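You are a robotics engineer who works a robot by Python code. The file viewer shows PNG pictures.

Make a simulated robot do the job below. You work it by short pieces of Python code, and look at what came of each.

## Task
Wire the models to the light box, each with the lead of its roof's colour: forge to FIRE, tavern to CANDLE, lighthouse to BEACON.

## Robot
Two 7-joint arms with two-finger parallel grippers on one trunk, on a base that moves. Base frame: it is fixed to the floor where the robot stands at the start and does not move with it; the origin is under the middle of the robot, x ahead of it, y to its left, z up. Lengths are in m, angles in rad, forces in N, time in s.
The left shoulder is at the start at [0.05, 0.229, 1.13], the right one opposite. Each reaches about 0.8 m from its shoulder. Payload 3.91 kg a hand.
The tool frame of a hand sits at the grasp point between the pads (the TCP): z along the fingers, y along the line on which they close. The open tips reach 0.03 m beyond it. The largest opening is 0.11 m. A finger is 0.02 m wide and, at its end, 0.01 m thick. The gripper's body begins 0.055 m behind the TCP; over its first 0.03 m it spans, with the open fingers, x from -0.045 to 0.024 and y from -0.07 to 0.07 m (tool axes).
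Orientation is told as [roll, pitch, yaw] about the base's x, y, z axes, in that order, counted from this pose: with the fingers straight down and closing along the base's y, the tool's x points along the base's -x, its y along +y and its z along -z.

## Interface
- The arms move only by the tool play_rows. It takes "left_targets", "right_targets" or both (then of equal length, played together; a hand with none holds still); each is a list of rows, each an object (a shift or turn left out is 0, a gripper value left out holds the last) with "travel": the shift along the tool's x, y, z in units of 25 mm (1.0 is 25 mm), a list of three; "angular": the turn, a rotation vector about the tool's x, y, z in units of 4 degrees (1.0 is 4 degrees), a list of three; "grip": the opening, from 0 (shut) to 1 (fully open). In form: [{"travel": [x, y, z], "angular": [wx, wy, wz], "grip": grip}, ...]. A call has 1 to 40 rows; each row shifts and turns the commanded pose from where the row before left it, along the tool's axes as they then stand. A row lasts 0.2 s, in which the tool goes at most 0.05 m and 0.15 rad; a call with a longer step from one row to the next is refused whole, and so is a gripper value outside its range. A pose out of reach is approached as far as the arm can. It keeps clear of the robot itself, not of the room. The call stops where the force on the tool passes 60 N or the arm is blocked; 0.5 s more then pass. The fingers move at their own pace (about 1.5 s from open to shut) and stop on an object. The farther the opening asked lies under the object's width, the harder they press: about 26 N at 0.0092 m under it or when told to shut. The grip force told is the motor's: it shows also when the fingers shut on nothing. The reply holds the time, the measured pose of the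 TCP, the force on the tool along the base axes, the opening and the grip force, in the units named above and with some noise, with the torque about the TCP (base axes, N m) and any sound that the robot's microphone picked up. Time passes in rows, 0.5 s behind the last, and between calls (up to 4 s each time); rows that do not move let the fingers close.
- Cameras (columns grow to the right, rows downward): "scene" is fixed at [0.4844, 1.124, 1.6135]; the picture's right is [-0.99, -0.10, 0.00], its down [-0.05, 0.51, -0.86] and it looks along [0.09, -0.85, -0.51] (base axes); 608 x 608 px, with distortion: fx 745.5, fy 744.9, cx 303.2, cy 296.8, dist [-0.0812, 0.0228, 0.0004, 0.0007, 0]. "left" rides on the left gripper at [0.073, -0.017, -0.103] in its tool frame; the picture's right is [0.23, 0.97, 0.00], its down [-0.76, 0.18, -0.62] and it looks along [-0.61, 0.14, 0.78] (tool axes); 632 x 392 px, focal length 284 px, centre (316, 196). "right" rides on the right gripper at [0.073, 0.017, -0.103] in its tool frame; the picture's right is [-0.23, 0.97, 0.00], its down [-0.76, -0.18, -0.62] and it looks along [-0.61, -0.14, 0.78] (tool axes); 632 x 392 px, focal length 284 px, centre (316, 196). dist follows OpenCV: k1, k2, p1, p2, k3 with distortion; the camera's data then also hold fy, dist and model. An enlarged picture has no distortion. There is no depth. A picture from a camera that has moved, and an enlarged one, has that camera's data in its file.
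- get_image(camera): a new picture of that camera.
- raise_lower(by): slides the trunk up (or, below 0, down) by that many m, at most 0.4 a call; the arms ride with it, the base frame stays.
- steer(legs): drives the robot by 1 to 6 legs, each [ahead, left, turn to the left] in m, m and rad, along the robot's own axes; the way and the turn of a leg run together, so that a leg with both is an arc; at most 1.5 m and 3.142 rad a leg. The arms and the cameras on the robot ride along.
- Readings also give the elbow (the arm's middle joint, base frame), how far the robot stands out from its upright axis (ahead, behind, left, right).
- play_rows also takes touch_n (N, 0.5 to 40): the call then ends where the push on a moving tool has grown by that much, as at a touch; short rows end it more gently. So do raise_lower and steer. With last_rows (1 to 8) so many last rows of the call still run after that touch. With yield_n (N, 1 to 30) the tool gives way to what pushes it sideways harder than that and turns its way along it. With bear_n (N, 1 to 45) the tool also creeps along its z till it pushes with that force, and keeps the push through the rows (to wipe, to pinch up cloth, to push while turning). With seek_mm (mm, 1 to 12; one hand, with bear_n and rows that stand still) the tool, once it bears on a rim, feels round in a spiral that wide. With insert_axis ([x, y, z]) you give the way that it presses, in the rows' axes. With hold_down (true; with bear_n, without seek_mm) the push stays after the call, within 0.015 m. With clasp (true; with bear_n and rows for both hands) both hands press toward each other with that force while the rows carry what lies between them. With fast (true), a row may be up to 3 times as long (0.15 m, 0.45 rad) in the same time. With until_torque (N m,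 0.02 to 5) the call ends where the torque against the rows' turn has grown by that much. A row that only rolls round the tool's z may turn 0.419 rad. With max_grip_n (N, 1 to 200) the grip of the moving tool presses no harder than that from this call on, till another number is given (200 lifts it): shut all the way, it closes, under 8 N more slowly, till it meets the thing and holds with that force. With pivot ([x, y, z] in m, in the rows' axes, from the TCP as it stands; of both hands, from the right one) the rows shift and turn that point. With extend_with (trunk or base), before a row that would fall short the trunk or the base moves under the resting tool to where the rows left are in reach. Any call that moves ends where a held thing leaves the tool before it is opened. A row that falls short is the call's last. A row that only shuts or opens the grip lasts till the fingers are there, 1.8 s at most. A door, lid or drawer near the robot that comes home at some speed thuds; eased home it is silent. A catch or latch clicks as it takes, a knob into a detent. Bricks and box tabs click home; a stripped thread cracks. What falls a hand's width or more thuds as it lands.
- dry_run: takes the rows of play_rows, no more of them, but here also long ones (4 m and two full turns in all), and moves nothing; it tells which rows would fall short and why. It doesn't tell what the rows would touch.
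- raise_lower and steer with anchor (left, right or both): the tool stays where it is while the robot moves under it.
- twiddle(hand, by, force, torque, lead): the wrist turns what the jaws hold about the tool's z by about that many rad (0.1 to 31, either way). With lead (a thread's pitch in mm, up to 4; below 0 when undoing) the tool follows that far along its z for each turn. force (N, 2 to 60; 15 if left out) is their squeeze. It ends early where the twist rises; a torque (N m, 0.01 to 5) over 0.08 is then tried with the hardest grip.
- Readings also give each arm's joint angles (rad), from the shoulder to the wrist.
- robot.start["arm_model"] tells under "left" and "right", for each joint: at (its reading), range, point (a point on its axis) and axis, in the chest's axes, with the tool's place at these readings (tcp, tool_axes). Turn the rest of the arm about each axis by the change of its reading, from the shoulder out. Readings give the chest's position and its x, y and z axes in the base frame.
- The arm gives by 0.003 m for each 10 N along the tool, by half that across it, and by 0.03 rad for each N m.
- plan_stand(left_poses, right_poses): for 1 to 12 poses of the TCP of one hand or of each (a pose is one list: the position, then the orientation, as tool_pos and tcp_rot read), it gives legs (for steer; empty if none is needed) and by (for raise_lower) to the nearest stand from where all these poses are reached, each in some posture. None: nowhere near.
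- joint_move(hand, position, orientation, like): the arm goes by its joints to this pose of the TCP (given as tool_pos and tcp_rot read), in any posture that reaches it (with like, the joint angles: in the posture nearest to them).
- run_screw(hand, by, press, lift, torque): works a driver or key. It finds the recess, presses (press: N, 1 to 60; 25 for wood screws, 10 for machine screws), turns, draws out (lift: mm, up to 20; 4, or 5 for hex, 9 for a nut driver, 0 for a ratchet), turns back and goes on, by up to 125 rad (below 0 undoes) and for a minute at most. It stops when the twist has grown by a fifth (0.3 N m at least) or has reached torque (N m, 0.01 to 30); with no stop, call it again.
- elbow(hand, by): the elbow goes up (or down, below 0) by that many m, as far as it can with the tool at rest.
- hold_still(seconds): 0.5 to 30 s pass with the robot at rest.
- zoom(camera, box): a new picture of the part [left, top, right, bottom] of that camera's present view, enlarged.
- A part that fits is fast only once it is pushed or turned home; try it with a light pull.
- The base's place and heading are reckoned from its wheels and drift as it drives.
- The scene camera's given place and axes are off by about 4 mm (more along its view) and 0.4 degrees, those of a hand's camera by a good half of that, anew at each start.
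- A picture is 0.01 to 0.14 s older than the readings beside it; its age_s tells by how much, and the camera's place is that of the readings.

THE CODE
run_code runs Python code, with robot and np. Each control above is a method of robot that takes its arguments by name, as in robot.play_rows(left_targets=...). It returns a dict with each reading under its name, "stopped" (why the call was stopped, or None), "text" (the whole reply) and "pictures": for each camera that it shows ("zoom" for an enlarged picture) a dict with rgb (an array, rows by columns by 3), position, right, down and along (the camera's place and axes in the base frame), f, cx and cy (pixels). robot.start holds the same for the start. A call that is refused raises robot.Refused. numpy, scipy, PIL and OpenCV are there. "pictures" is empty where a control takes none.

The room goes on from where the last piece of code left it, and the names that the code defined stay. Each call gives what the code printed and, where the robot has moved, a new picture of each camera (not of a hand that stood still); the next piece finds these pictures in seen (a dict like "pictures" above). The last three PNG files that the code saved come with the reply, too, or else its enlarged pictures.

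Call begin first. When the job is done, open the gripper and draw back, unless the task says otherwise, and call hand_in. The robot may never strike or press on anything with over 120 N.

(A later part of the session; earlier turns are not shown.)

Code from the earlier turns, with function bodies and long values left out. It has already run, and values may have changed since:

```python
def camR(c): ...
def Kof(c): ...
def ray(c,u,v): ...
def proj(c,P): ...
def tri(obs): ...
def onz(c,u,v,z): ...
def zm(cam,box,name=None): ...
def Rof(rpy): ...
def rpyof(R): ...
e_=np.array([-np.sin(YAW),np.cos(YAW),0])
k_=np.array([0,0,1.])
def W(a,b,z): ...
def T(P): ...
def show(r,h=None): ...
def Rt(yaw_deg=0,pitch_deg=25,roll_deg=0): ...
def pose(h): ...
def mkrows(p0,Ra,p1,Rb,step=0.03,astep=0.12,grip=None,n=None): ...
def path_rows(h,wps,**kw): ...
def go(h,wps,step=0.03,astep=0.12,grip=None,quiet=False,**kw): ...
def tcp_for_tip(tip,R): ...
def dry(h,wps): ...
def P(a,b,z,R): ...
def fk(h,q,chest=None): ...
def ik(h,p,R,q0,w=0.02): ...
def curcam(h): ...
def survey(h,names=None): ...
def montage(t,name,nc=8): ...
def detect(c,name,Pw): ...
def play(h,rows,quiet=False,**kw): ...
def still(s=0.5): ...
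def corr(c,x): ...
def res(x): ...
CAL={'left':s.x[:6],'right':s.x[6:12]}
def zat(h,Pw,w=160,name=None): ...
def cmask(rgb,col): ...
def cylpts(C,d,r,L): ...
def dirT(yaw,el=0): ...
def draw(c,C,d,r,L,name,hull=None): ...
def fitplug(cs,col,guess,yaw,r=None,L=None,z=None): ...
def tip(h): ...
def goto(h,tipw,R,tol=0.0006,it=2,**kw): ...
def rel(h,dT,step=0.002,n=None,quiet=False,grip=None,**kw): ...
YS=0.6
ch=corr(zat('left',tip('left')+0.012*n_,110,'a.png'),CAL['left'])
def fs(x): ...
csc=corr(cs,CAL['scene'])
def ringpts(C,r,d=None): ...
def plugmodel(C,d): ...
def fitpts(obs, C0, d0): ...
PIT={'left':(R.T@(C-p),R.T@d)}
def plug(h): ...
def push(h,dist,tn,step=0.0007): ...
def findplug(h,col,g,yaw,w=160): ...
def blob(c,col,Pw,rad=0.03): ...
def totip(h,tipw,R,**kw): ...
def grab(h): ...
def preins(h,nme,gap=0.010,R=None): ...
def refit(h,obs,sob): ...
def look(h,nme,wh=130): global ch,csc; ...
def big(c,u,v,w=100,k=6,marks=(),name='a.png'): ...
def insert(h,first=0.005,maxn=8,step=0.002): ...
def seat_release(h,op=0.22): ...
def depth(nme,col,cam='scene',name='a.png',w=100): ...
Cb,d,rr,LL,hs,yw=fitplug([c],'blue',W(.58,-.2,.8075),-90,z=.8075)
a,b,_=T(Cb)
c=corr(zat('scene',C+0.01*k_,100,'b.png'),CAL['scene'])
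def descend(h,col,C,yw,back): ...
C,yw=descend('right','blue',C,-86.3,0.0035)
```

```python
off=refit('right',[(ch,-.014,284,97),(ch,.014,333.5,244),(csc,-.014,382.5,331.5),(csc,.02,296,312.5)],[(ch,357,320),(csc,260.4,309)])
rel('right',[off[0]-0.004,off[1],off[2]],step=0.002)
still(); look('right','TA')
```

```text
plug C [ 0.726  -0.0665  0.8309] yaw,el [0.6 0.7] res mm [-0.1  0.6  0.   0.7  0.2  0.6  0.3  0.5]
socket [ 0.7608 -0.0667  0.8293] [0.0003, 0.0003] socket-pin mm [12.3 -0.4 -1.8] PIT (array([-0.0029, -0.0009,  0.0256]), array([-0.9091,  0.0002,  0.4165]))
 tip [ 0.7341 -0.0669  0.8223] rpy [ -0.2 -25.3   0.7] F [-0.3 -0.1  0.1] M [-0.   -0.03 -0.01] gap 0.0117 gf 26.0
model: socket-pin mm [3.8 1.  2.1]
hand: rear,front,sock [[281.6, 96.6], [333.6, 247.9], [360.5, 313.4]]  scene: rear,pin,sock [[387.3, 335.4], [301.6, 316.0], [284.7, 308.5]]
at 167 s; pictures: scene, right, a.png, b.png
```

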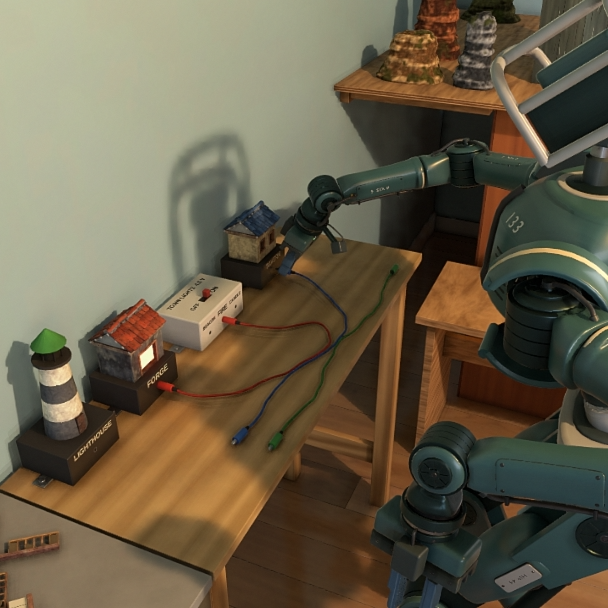

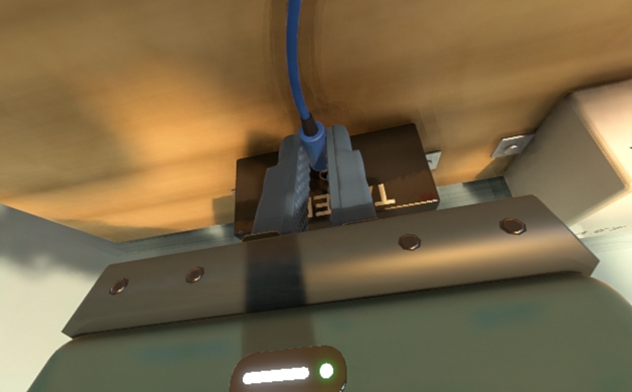

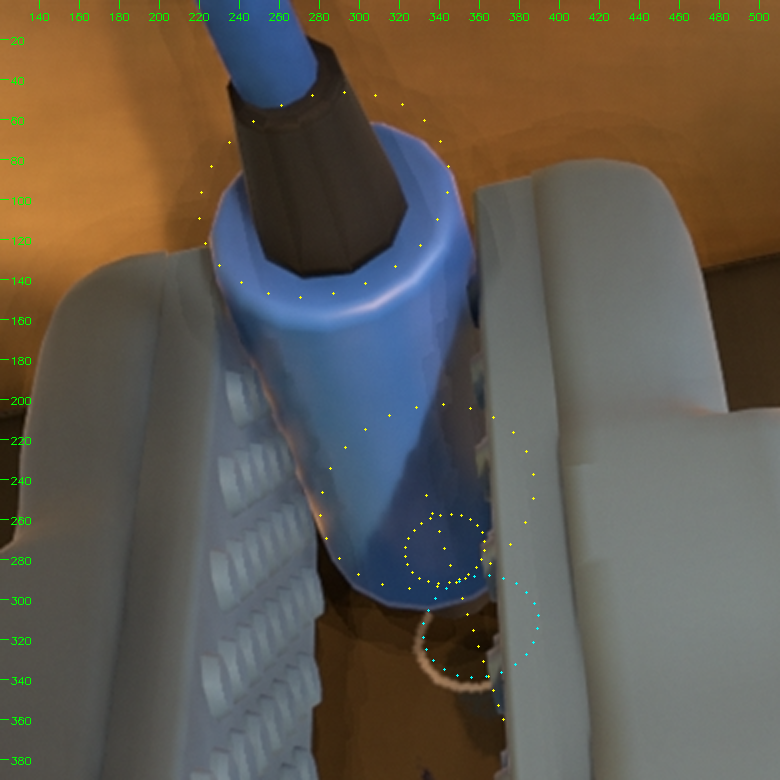

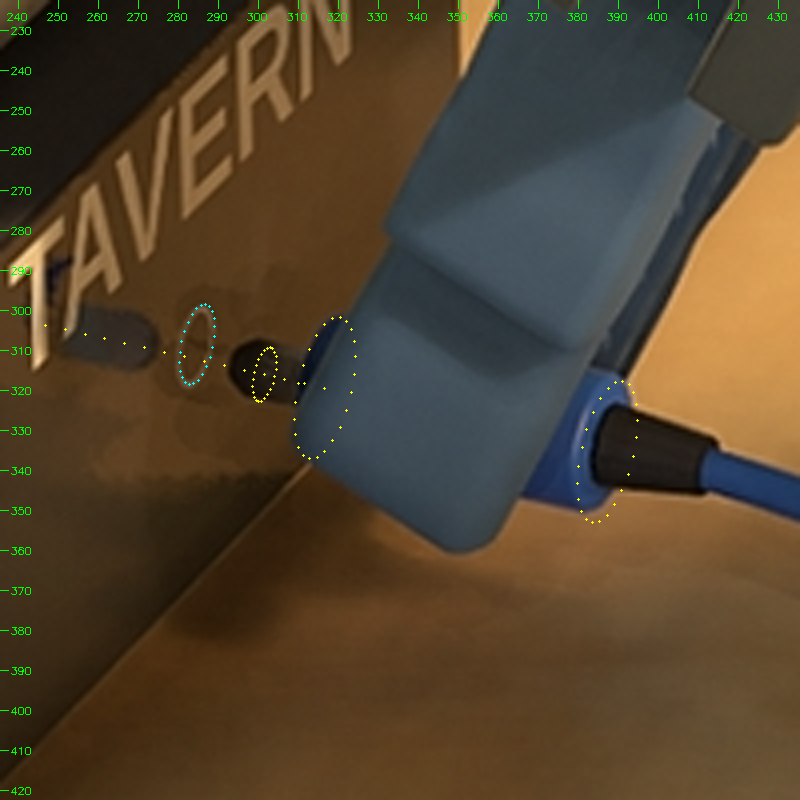

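```python
rel('right',[0,-0.0001,0.0009],n=2,quiet=True)
insert('right')
look('right','TA')
```

```text
tip [ 0.7388 -0.0665  0.8243] rpy [ -0.1 -25.    0.8] F [-2.   1.3 -2.2] M [0.03 0.09 0.02] gap 0.0117 gf 26.3
 tip [ 0.7397 -0.066   0.8257] rpy [ -0.1 -25.    0.8] F [-2.6  1.2 -0.7] M [0.04 0.12 0.04] gap 0.0117 gf 26.2
 tip [ 0.7414 -0.0663  0.8237] rpy [ -0.1 -25.    0.8] F [-4.   0.4 -0.6] M [-0.01  0.13  0.02] gap 0.0117 gf 25.5
 tip [ 0.7418 -0.0656  0.8245] rpy [ -0.1 -24.9   0.9] F [-6.4  0.4 -0.3] M [0.01 0.15 0.08] gap 0.0117 gf 25.9
 tip [ 0.7455 -0.0647  0.8238] rpy [ -0.1 -24.7   0.8] F [-7.5  0.  -0.5] M [0.03 0.2  0.01] gap 0.0117 gf 26.2
  text: ['heard: snap']
 tip [ 0.7462 -0.0663  0.8234] rpy [ -0.1 -24.7   0.8] F [-6.2  0.6 -0.5] M [0.02 0.19 0.07] gap 0.0117 gf 26.4
snap True pushed 0.015000000000000001
model: socket-pin mm [-8.8  0.4  1.2]
hand: rear,front,sock [[283.3, 93.7], [334.5, 245.5], [339.0, 252.1]]  scene: rear,pin,sock [[385.5, 332.0], [300.1, 313.7], [315.1, 314.6]]
at 174 s; pictures: scene, right, a.png, b.png
```

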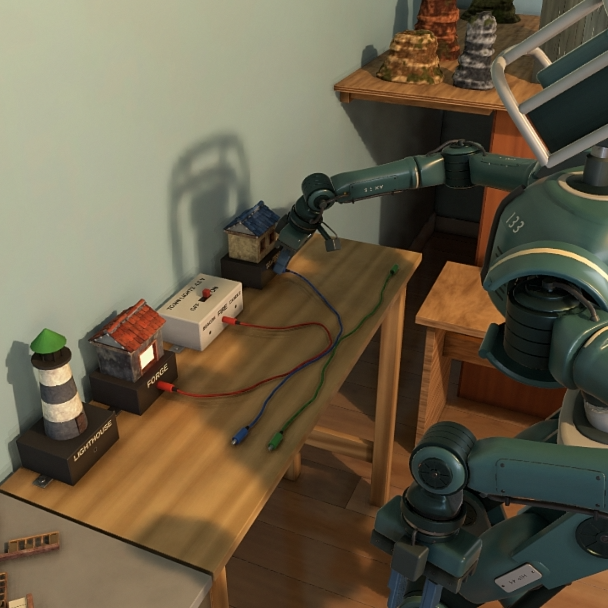

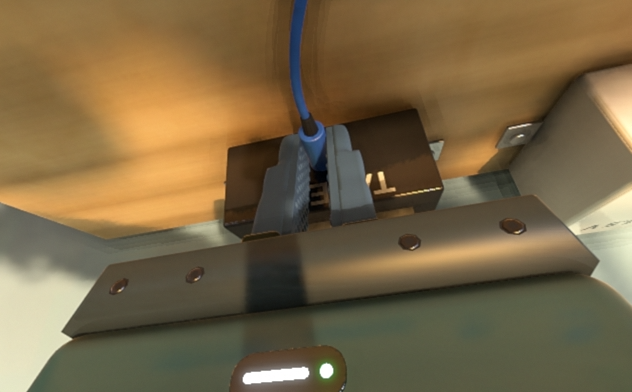

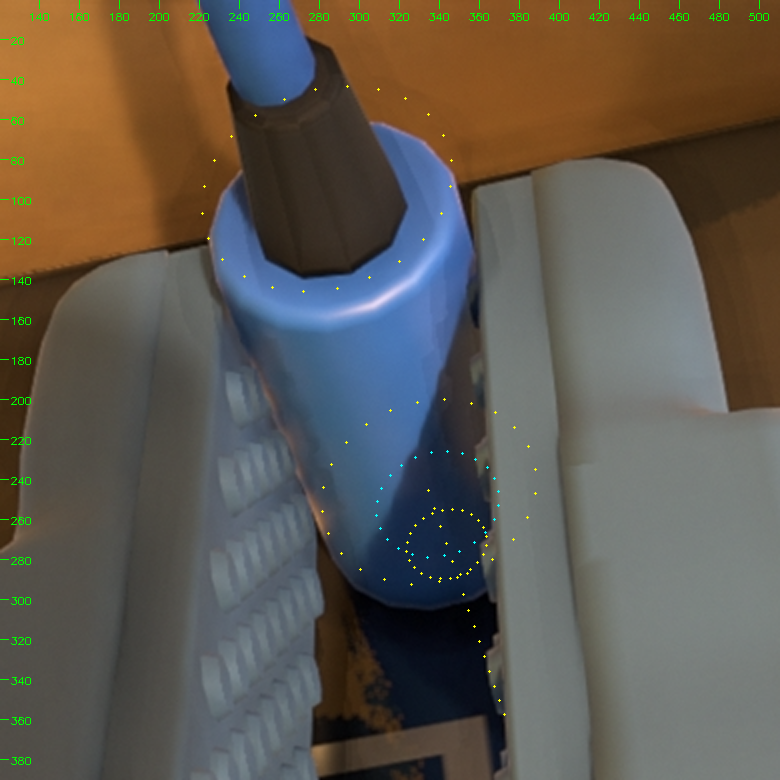

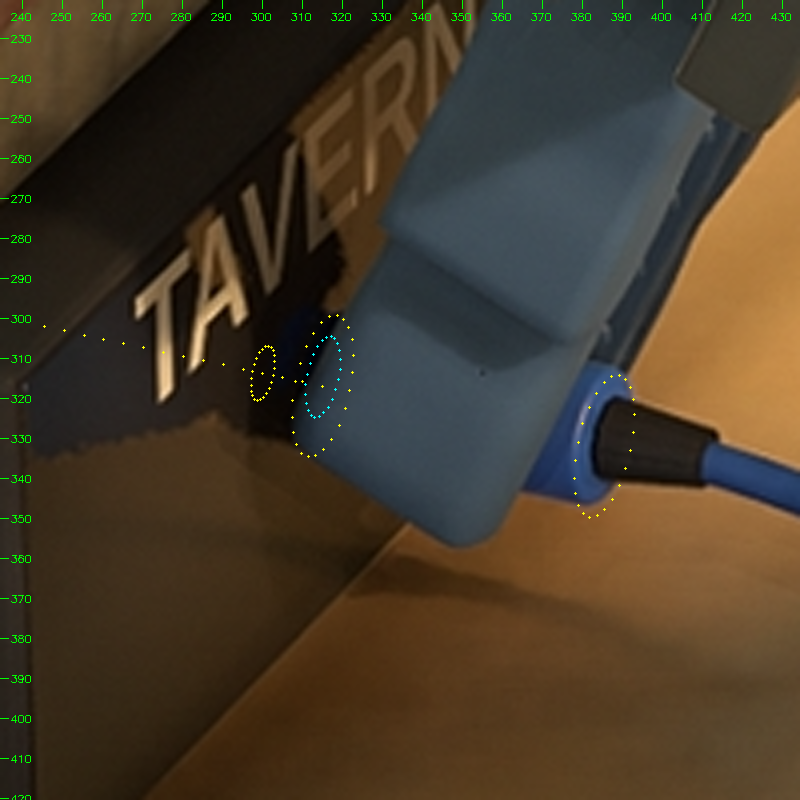

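```python
def seat_release(h,op=0.22):
    push(h,0.005,5,step=0.0006)
    F=T(still()[h+'_wrist_force']); print('after seat',F.round(1))
    back=min(0.006,max(0,(2.5-F[0]))*0.00045)
    rel(h,[-back,0,0],n=4,quiet=True)
    F=T(still()[h+'_wrist_force']); print('pull',round(back,4),F.round(1),T(tip(h)))
    rel(h,[max(0,F[0]+3)*0.00045,0,0],n=3)
    rel(h,[0,0,0],n=1,grip=op,quiet=True)
    rel(h,[-0.008,0,0.04],step=0.006)
seat_release('right')
r=go('right',[P(.62,-.12,.95,Rt(-20))],step=0.02,grip=0.3)
still()
depth('TA','blue',name='c.png')
c=corr(zat('scene',W(.575,.43,.81),100),CAL['scene'])
Cb,d,rr,LL,hs,yw=fitplug([c],'blue',W(.575,.44,.8075),90,z=.8075)
a,b,_=T(Cb)
r=go('left',[P(.42,.56,.95,Rt(80,15)),P(a,b-.01,.91,Rt(yw)),P(a,b-.005,.845,Rt(yw))],grip=0.3)
still()
C,yw=findplug('left','blue',Cb,yw)
print('plug-tip mm',(T(C-tip('left'))*1000).round(1))
```

```text
t 176.3 stopped: stopped in row 7 (right hand): the force on the tool changed by as much as was asked; the commanded pose now lies on the row's line, as far along as the tool got
  right T [ 0.7343 -0.0664  0.8507] rpy [  0.  -24.8 -17.2] F(T) [-4.6 -0.8  0.2] gap 0.0117 gf 26.2 q [1.333, 0.689, -1.517, 1.269, -1.981, 1.07, -2.478] elb [ 0.397 -0.215  1.07 ]
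  text: ["stopped in row 7 (right hand): the force on the tool changed by as much as was asked; the commanded pose now lies on the row's line, as far along as the tool got"]
 tip [ 0.7468 -0.0663  0.8235] rpy [  0.  -24.8   0.6] F [-4.6 -0.8  0.2] M [0.02 0.06 0.  ] gap 0.0117 gf 26.2
after seat [-3.6  0.8 -0.2]
pull 0.0028 [ 4.3  1.1 -3.7] [ 0.7469 -0.0663  0.8233]
 tip [ 0.7469 -0.0663  0.8234] rpy [ -0.2 -25.4   0.9] F [-4.   0.9  0.2] M [0.05 0.1  0.02] gap 0.0117 gf 26.1
 tip [ 0.7418 -0.0672  0.8647] rpy [ -0.2 -25.2   0.9] F [-0.5  0.   0. ] M [-0.02 -0.05  0.  ] gap 0.0238 gf 0.1
t 183.6 stopped: None
  right T [ 0.606  -0.1156  0.9774] rpy [  0.1 -25.6 -38.1] F(T) [-0.9  1.2 -0.3] gap 0.0328 gf 0.0 q [1.51, 1.079, -1.433, 1.927, -1.983, 1.497, -1.939] elb [ 0.317 -0.296  1.121]
plug [0.5797 0.4284 0.8075] yaw 86.0 r,L 0.0063 0.027 rms mm 0.23
t 185.0 stopped: None
  left T [0.2353 0.6653 0.8963] rpy [  0.1 -10.2  58. ] F(T) [ 0.  -1.   0.6] gap 0.0325 gf 0.0 q [1.508, 2.403, -1.759, 2.506, -1.909, 1.374, -1.679] elb [-0.068  0.643  1.136]
  text: ['left hand out of reach, approached as far as the arm can: row 1 (row 1: joint 4 at its end (1 is at the shoulder); short by 0.006 m and 0.0 rad)']
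plug [0.3764 0.618  0.8075] yaw 149.6 r,L 0.0067 0.0275 rms mm 34.8
plug-tip mm [139.9 -52.5 -59.3]
at 186 s; pictures: scene, right, left, c.png, a.png
```

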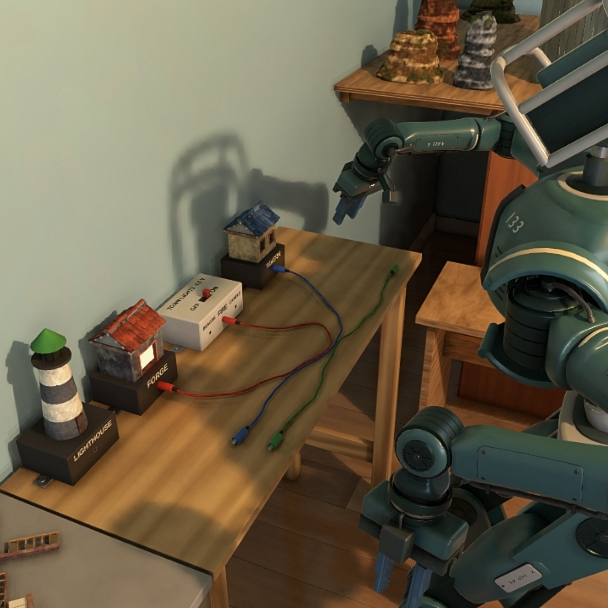

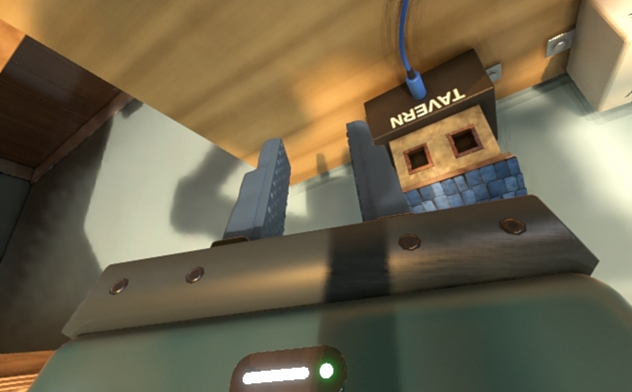

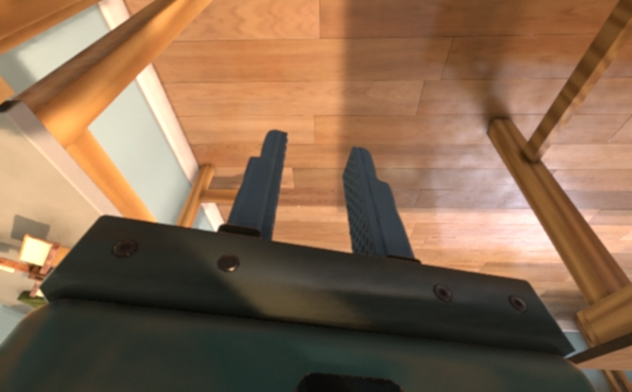

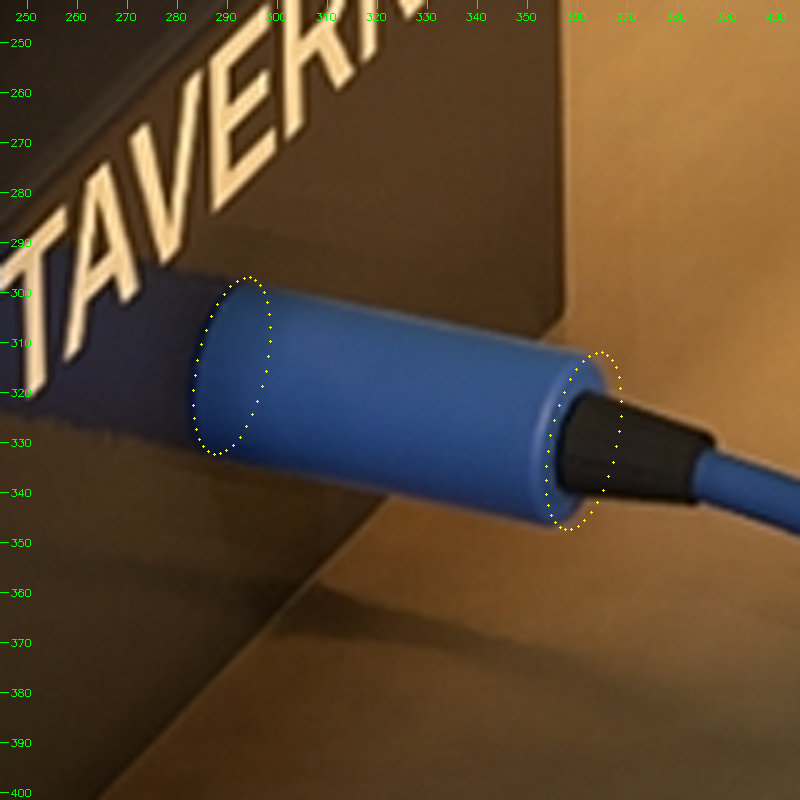

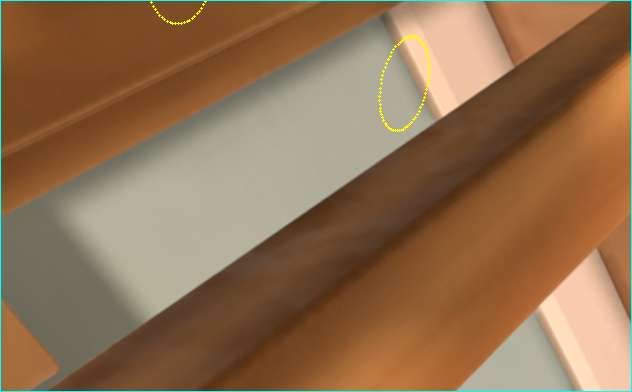

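```python
a,b,_=T(Cb); yw=86
wps=[P(.40,.68,.90,Rt(60,10)),P(.54,.54,.92,Rt(75,20)),P(a,b-.005,.89,Rt(yw)),P(a,b-.005,.845,Rt(yw))]
dry('left',wps)
r=go('left',wps,grip=0.3)
still()
C,yw=findplug('left','blue',Cb,yw)
print('plug-tip mm',(T(C-tip('left'))*1000).round(1))
```

```text
left 5 every row is in reach
t 190.0 stopped: None
  left T [0.5805 0.4099 0.87  ] rpy [  0.3 -25.7  68. ] F(T) [0.9 0.9 0.4] gap 0.0325 gf 0.0 q [1.504, 0.569, -1.787, 1.637, -1.876, 1.707, -0.552] elb [0.42  0.577 1.116]
plug [0.5776 0.4328 0.8075] yaw 87.7 r,L 0.0067 0.0275 rms mm 0.68
plug-tip mm [ -3.5   9.9 -35.6]
at 190 s; pictures: scene, left, a.png
```

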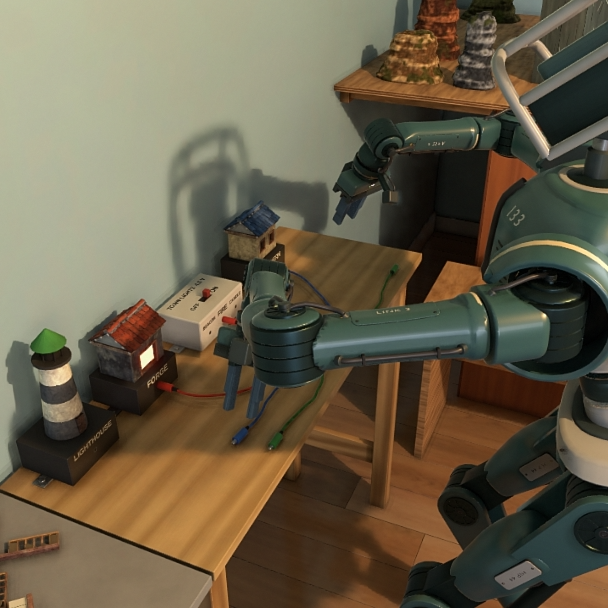

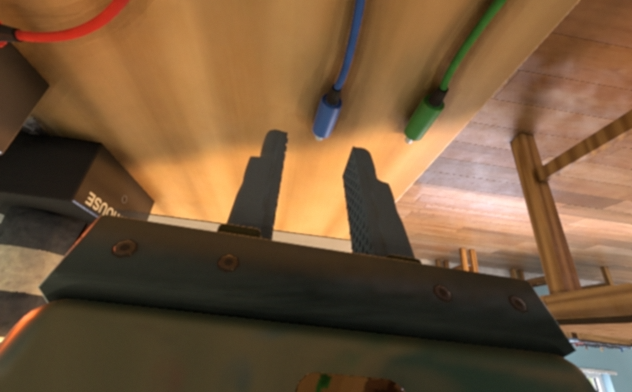

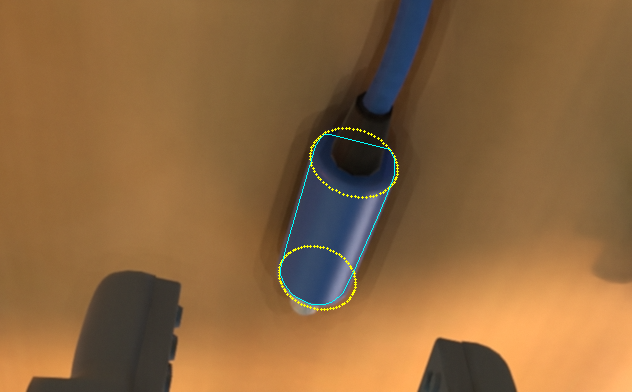

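```python
C,yw=descend('left','blue',C,86.5,0.001)
```

```text
tip [0.5771 0.4326 0.815 ] rpy [  0.  -25.   86.4] F [ 0.3 -0.2 -0.2] gap 0.0325
t 195.0 stopped: stopped in row 14 (left hand): the force on the tool changed by as much as was asked; the commanded pose now lies on the row's line, as far along as the tool got
  left T [0.575  0.4189 0.8318] rpy [  0.  -25.   68.5] F(T) [ 0.3 -0.5 -0.1] gap 0.0325 gf 0.0 q [1.452, 0.588, -1.808, 1.63, -1.923, 1.648, -0.541] elb [0.418 0.581 1.095]
  text: ["stopped in row 14 (left hand): the force on the tool changed by as much as was asked; the commanded pose now lies on the row's line, as far along as the tool got"]
 tip [0.5758 0.4316 0.8046] rpy [  0.  -25.   86.3] F [ 0.3 -0.5 -0.1] M [0.04 0.01 0.03] gap 0.0325 gf 0.0
plug [0.5777 0.4342 0.8075] yaw 89.1 r,L 0.0067 0.0275 rms mm 1.04
plug-tip fwd,left,up mm [ 2.7 -1.7  2.9]
at 195 s; pictures: scene, left, a.png, b.png
```

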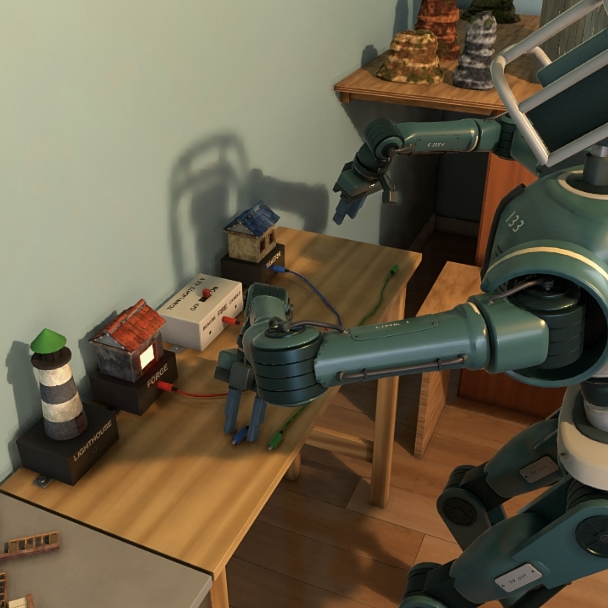

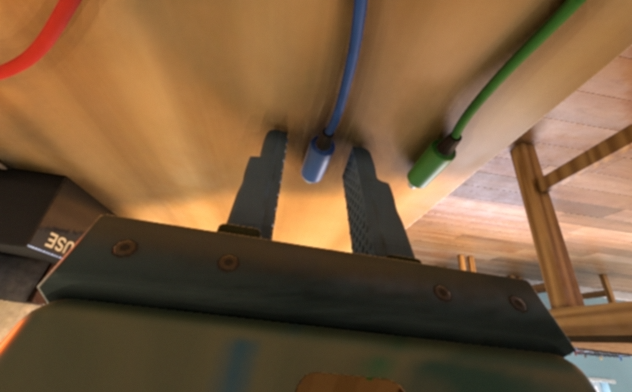

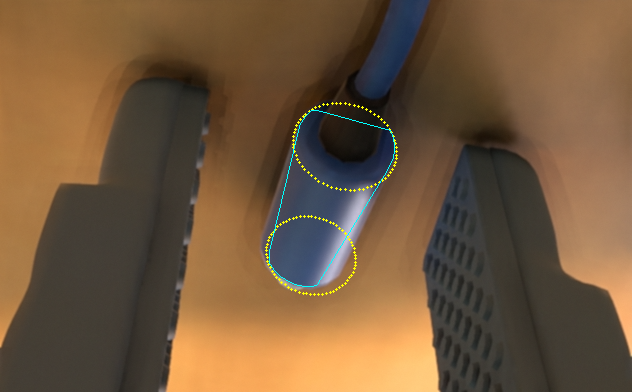

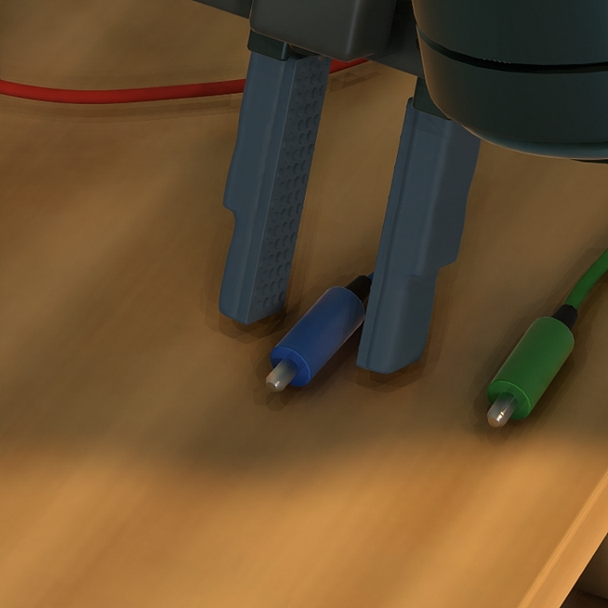

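```python
r=go('right',[P(.56,-.22,.96,Rt(-70))],quiet=True)
rel('left',[0.0005,0.0015,0.0002],n=2)
grab('left')
PIT['left']=(np.array([-0.003,-0.0012,0.025]),np.array([-np.cos(np.radians(25)),0,np.sin(np.radians(25))]))
wps=[P(.60,.38,.93,Rt(70)),P(.64,.28,1.0,Rt(40)),P(.68,.18,1.0,Rt(10)),P(.70,.115,.96,Rt(YS)),P(.705,.111,.89,Rt(YS))]
dry('left',wps+[preins('left','CA',-0.012)])
r=go('left',wps[:3],step=0.012,astep=0.06)
c=zm('scene',[130,230,430,530],'a.png')
```

```text
tip [0.5772 0.4336 0.8034] rpy [  0.  -25.   86.4] F [ 0.9  0.3 -0.2] M [-0.01 -0.    0.  ] gap 0.0325 gf 0.0
 tip [0.5773 0.4337 0.8056] rpy [  0.  -25.   86.4] F [ 0.9 -0.   0.2] M [ 0.03 -0.02 -0.01] gap 0.0117 gf 26.1
 tip [0.5777 0.4331 0.8402] rpy [  0.  -25.   86.4] F [ 0.4 -0.3 -0.7] M [ 0.03 -0.01  0.02] gap 0.0117 gf 25.9
left 8 every row is in reach
t 207.8 stopped: None
  left T [0.6671 0.1778 1.0287] rpy [ -0.1 -25.4  -8. ] F(T) [-0.3  0.6 -0.9] gap 0.0117 gf 26.1 q [1.749, 0.098, -1.599, 1.286, -1.827, 1.511, -1.782] elb [0.457 0.435 1.185]
at 208 s; pictures: scene, right, left, a.png
```

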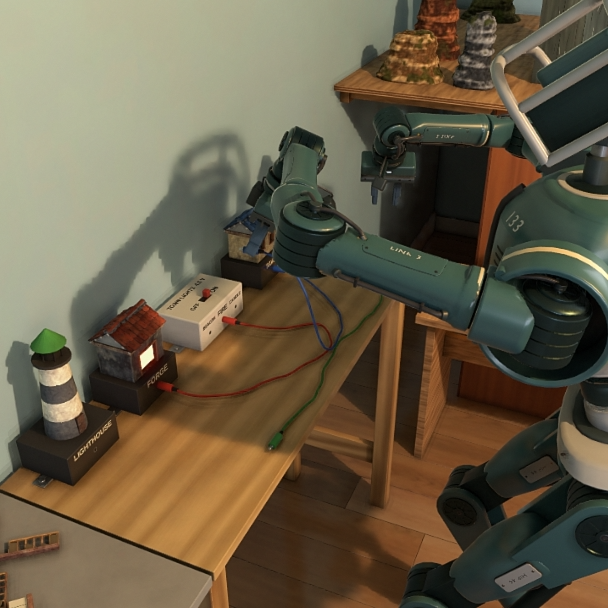

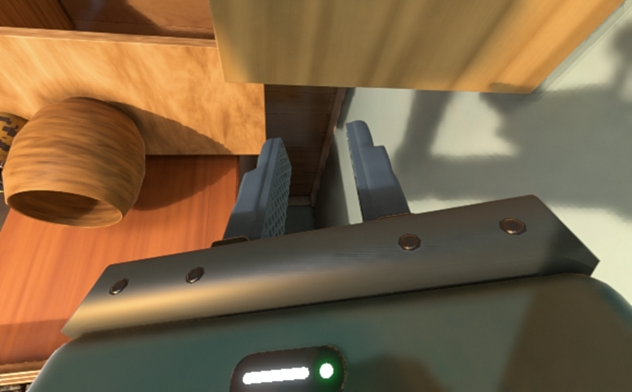

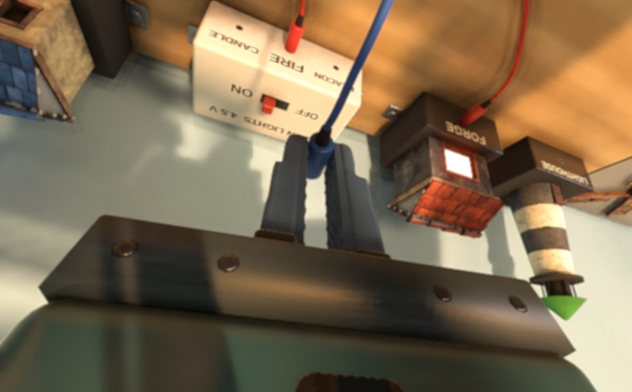

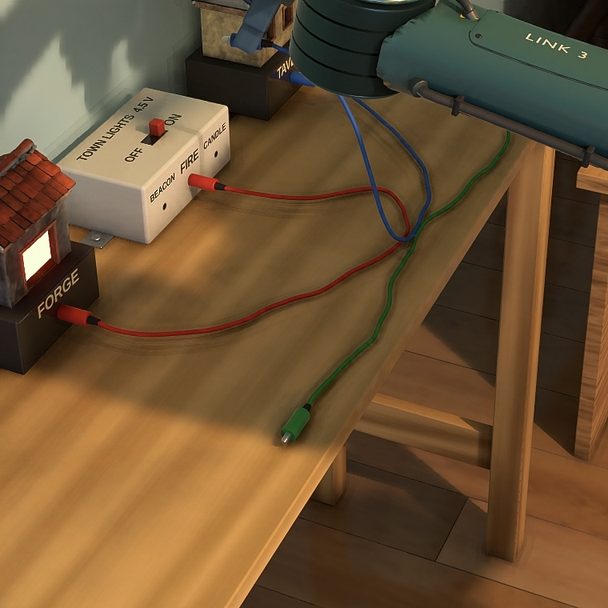

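```python
wps=[P(.69,.10,1.0,Rt(0)),P(.705,.09,.93,Rt(YS)),P(.705,.105,.87,Rt(YS))]
dry('left',wps)
r=go('left',wps,step=0.01,astep=0.06)
still(1.0)
c=zm('scene',[130,230,430,530],'a.png')
```

```text
left 3 every row is in reach
t 212.8 stopped: None
  left T [0.6914 0.1058 0.8962] rpy [ -0.1 -25.  -16.8] F(T) [0.1 0.9 0.5] gap 0.0117 gf 26.0 q [1.522, -0.155, -1.728, 0.929, -1.929, 1.237, -1.948] elb [0.455 0.355 1.113]
at 214 s; pictures: scene, left, a.png
```

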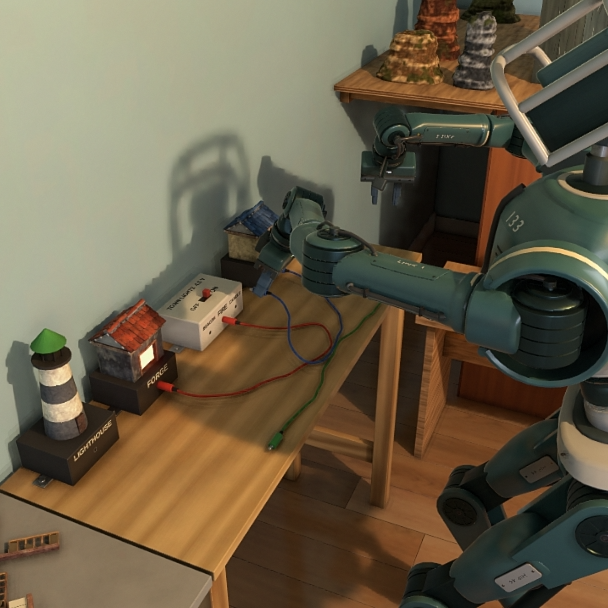

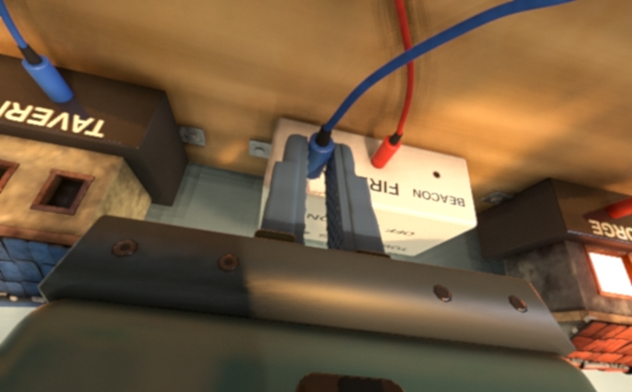

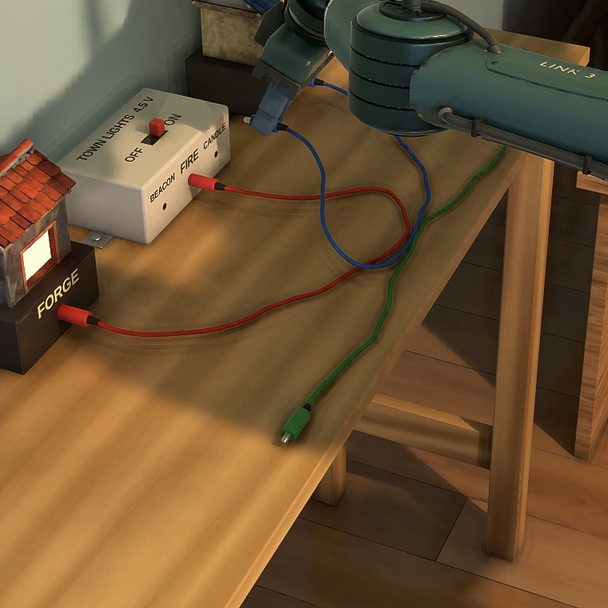

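```python
r=robot.raise_lower(by=-0.035); show(r)
r=go('left',[preins('left','CA',0.012)],step=0.005)
still(); look('left','CA')
```

```text
t 214.9 stopped: None
  left T [0.6904 0.106  0.8618] rpy [ -0.1 -25.  -16.8] F(T) [ 0.7 -0.4 -0.4] gap 0.0117 gf 26.0 q [1.517, -0.159, -1.728, 0.923, -1.93, 1.236, -1.95] elb [0.454 0.356 1.077]
  right T [ 0.5563 -0.2067  0.9501] rpy [  0.2 -24.8 -87.9] F(T) [-0.3 -0.2  0. ] gap 0.0328 gf 0.0 q [1.489, 1.176, -1.389, 1.89, -1.984, 1.82, -1.279] elb [ 0.29  -0.312  1.088]
t 216.3 stopped: None
  left T [0.712  0.1103 0.8493] rpy [  0.  -24.9 -17.5] F(T) [ 0.5 -0.5 -0.3] gap 0.0117 gf 26.3 q [1.487, -0.197, -1.726, 0.78, -1.918, 1.189, -2.056] elb [0.447 0.343 1.066]
model: socket-pin mm [11.1  1.9  1.7]
hand: rear,front,sock [[355.7, 100.0], [301.5, 241.2], [284.6, 331.3]]  scene: rear,pin,sock [[386.0, 338.5], [293.9, 316.4], [254.6, 305.7]]
at 217 s; pictures: scene, right, left, a.png, b.png
```

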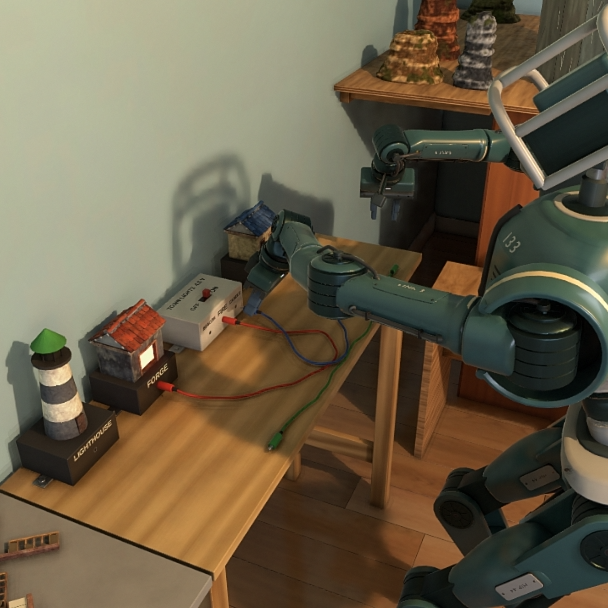

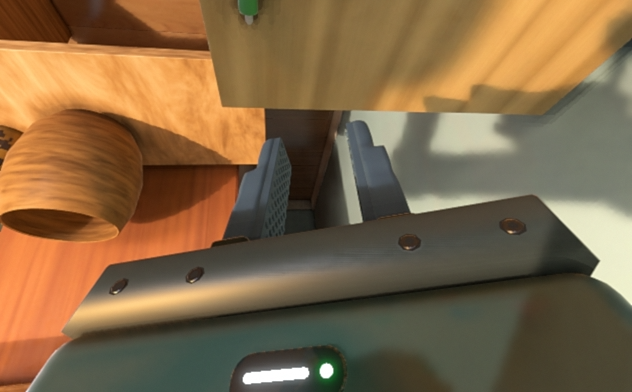

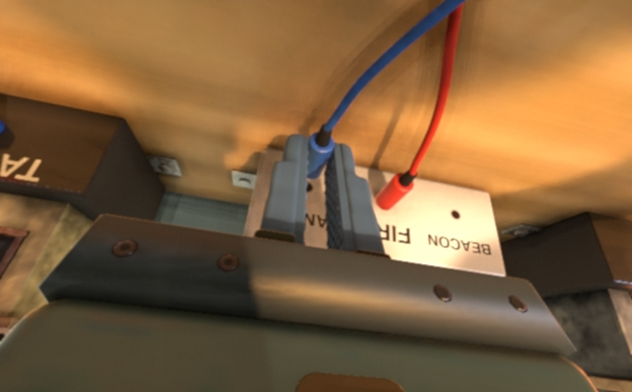

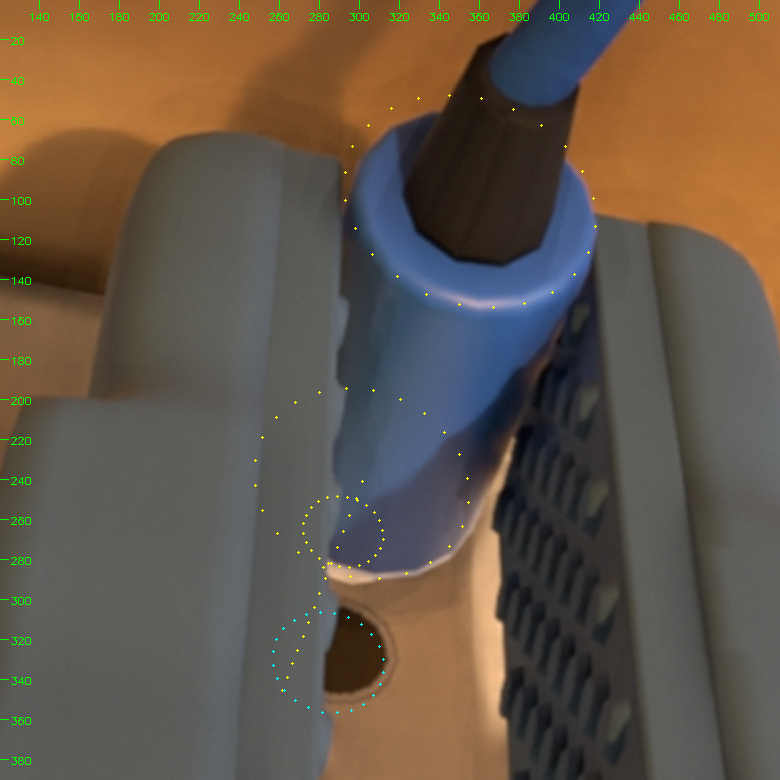

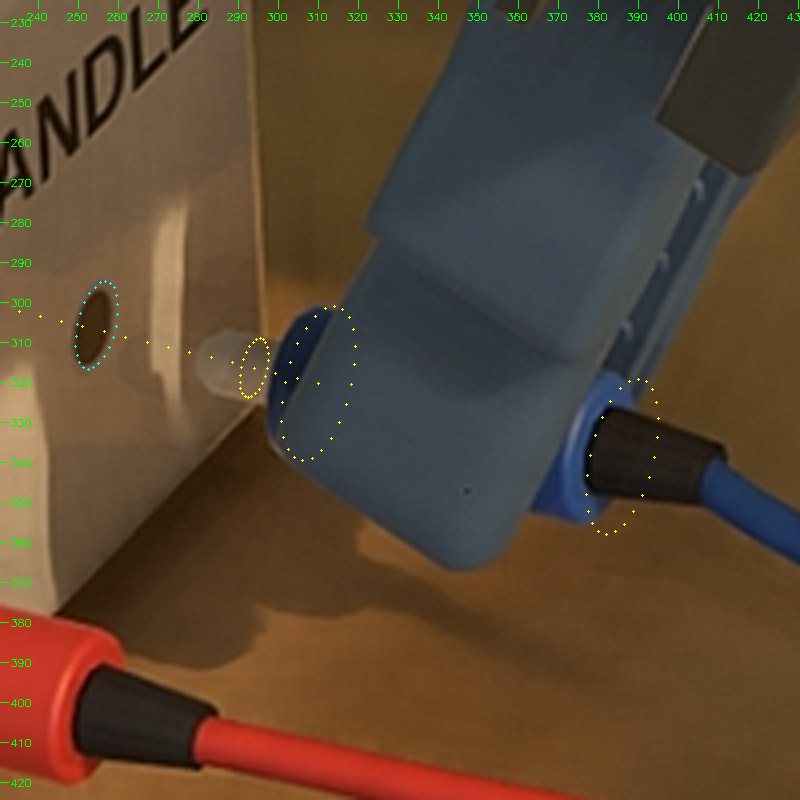

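```python
off=refit('left',[(ch,-.014,358,103),(ch,.014,304,242),(csc,-.014,379,336),(csc,.02,287,315)],[(ch,291,326),(csc,254.2,306.3)])
rel('left',[off[0]-0.004,off[1],off[2]+0.0005],step=0.002)
still(); look('left','CA')
```

```text
plug C [0.7271 0.1096 0.8275] yaw,el [ 0.4 -0. ] res mm [-0.4  0.7 -0.3  0.7  0.4  0.9  0.3  0.5]
socket [0.7584 0.1118 0.8293] [0.0004, 0.0004] socket-pin mm [8.8 2.  1.7] PIT (array([-0.0047, -0.0008,  0.0262]), array([-0.9068,  0.002 ,  0.4216]))
 tip [0.7292 0.1124 0.8248] rpy [  0.  -24.9   0.3] F [ 0.1 -0.8 -0.3] M [-0.02  0.03 -0.02] gap 0.0117 gf 26.1
model: socket-pin mm [ 4.6 -0.3 -0.6]
hand: rear,front,sock [[355.4, 100.8], [304.1, 240.3], [283.3, 287.4]]  scene: rear,pin,sock [[389.4, 337.4], [297.2, 315.2], [278.8, 311.8]]
at 218 s; pictures: scene, left, a.png, b.png
```

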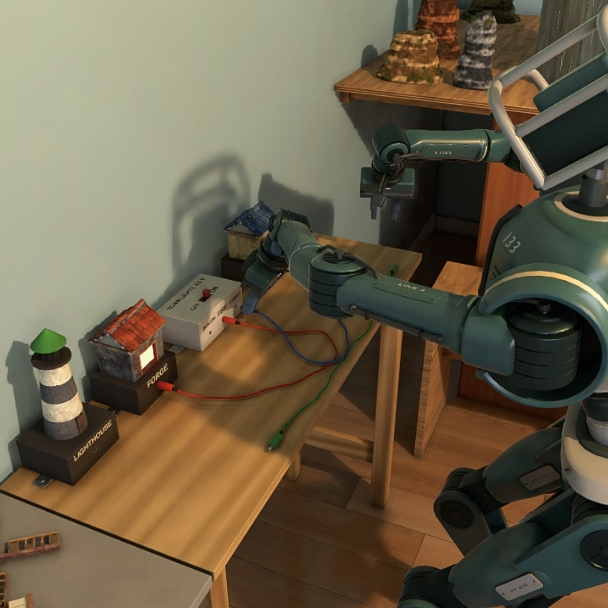

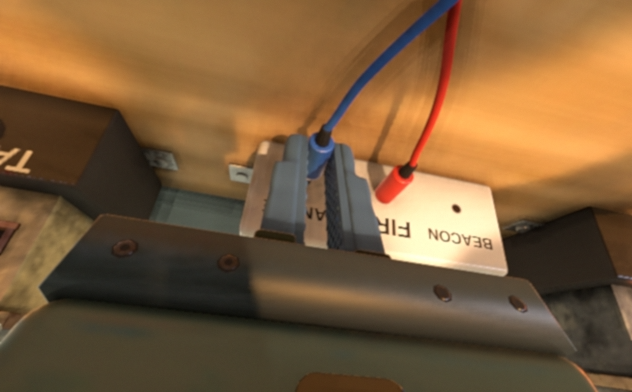

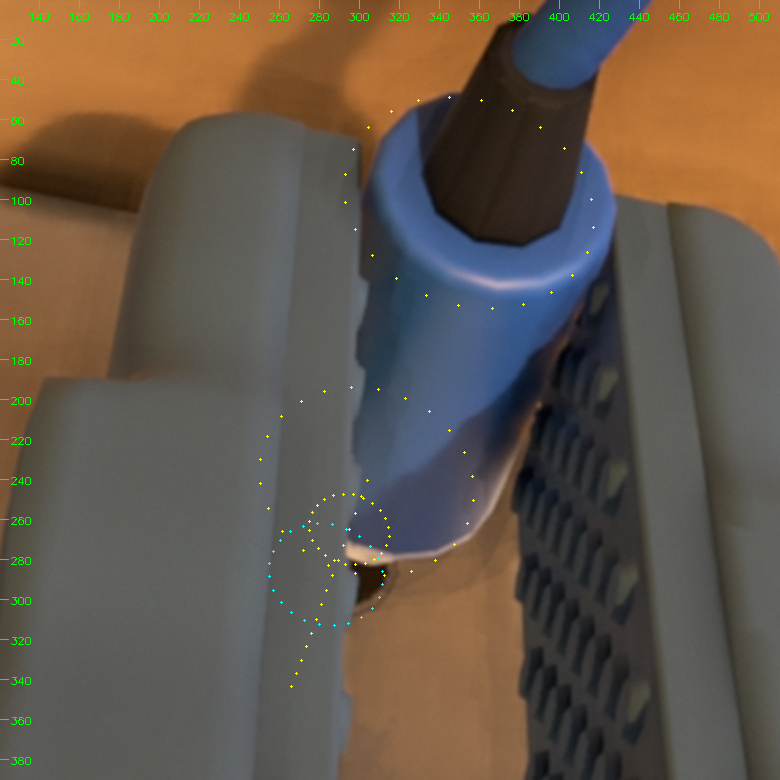

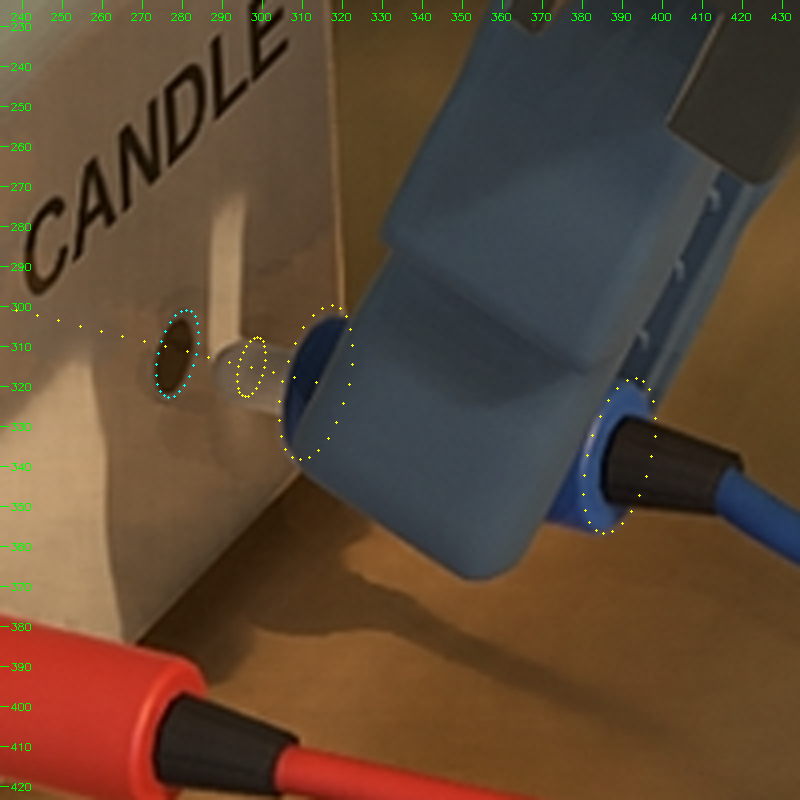

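```python
rel('left',[0,-0.0002,0],n=1,quiet=True)
ok=insert('left')
look('left','CA')
```

```text
tip [0.7335 0.1131 0.8255] rpy [  0.  -24.9   0.3] F [-0.2 -0.9  0.1] M [ 0.04 -0.02  0.03] gap 0.0117 gf 26.2
 tip [0.736  0.1119 0.8258] rpy [ -0.2 -24.6   0.3] F [-2.7 -0.7 -1.9] M [-0.02  0.11 -0.01] gap 0.0117 gf 26.1
 tip [0.7369 0.1129 0.8262] rpy [ -0.2 -24.7   0.3] F [-3.6 -0.2 -0.9] M [-0.02  0.1  -0.03] gap 0.0117 gf 25.7
 tip [0.7379 0.1126 0.8252] rpy [ -0.1 -24.5   0.2] F [-5.3 -1.7 -1.1] M [-0.05  0.22 -0.06] gap 0.0117 gf 26.1
 tip [0.7384 0.1124 0.8261] rpy [ -0.1 -24.3   0.4] F [-8.8 -0.4 -1.6] M [0.01 0.27 0.01] gap 0.0117 gf 26.2
 tip [0.742  0.1125 0.8249] rpy [  0.1 -24.2   0.3] F [-6.  -0.7 -1.9] M [-0.03  0.26  0.  ] gap 0.0117 gf 26.3
  text: ['heard: snap']
 tip [0.743  0.1125 0.8247] rpy [ -0.1 -24.5   0.4] F [-7.1 -0.3  0. ] M [-0.    0.18  0.05] gap 0.0117 gf 26.0
snap True pushed 0.017
model: socket-pin mm [-9.5 -0.6 -0.3]
hand: rear,front,sock [[355.4, 105.9], [302.6, 244.4], [300.3, 236.4]]  scene: rear,pin,sock [[387.4, 334.3], [296.0, 313.1], [315.5, 317.8]]
at 227 s; pictures: scene, left, a.png, b.png
```

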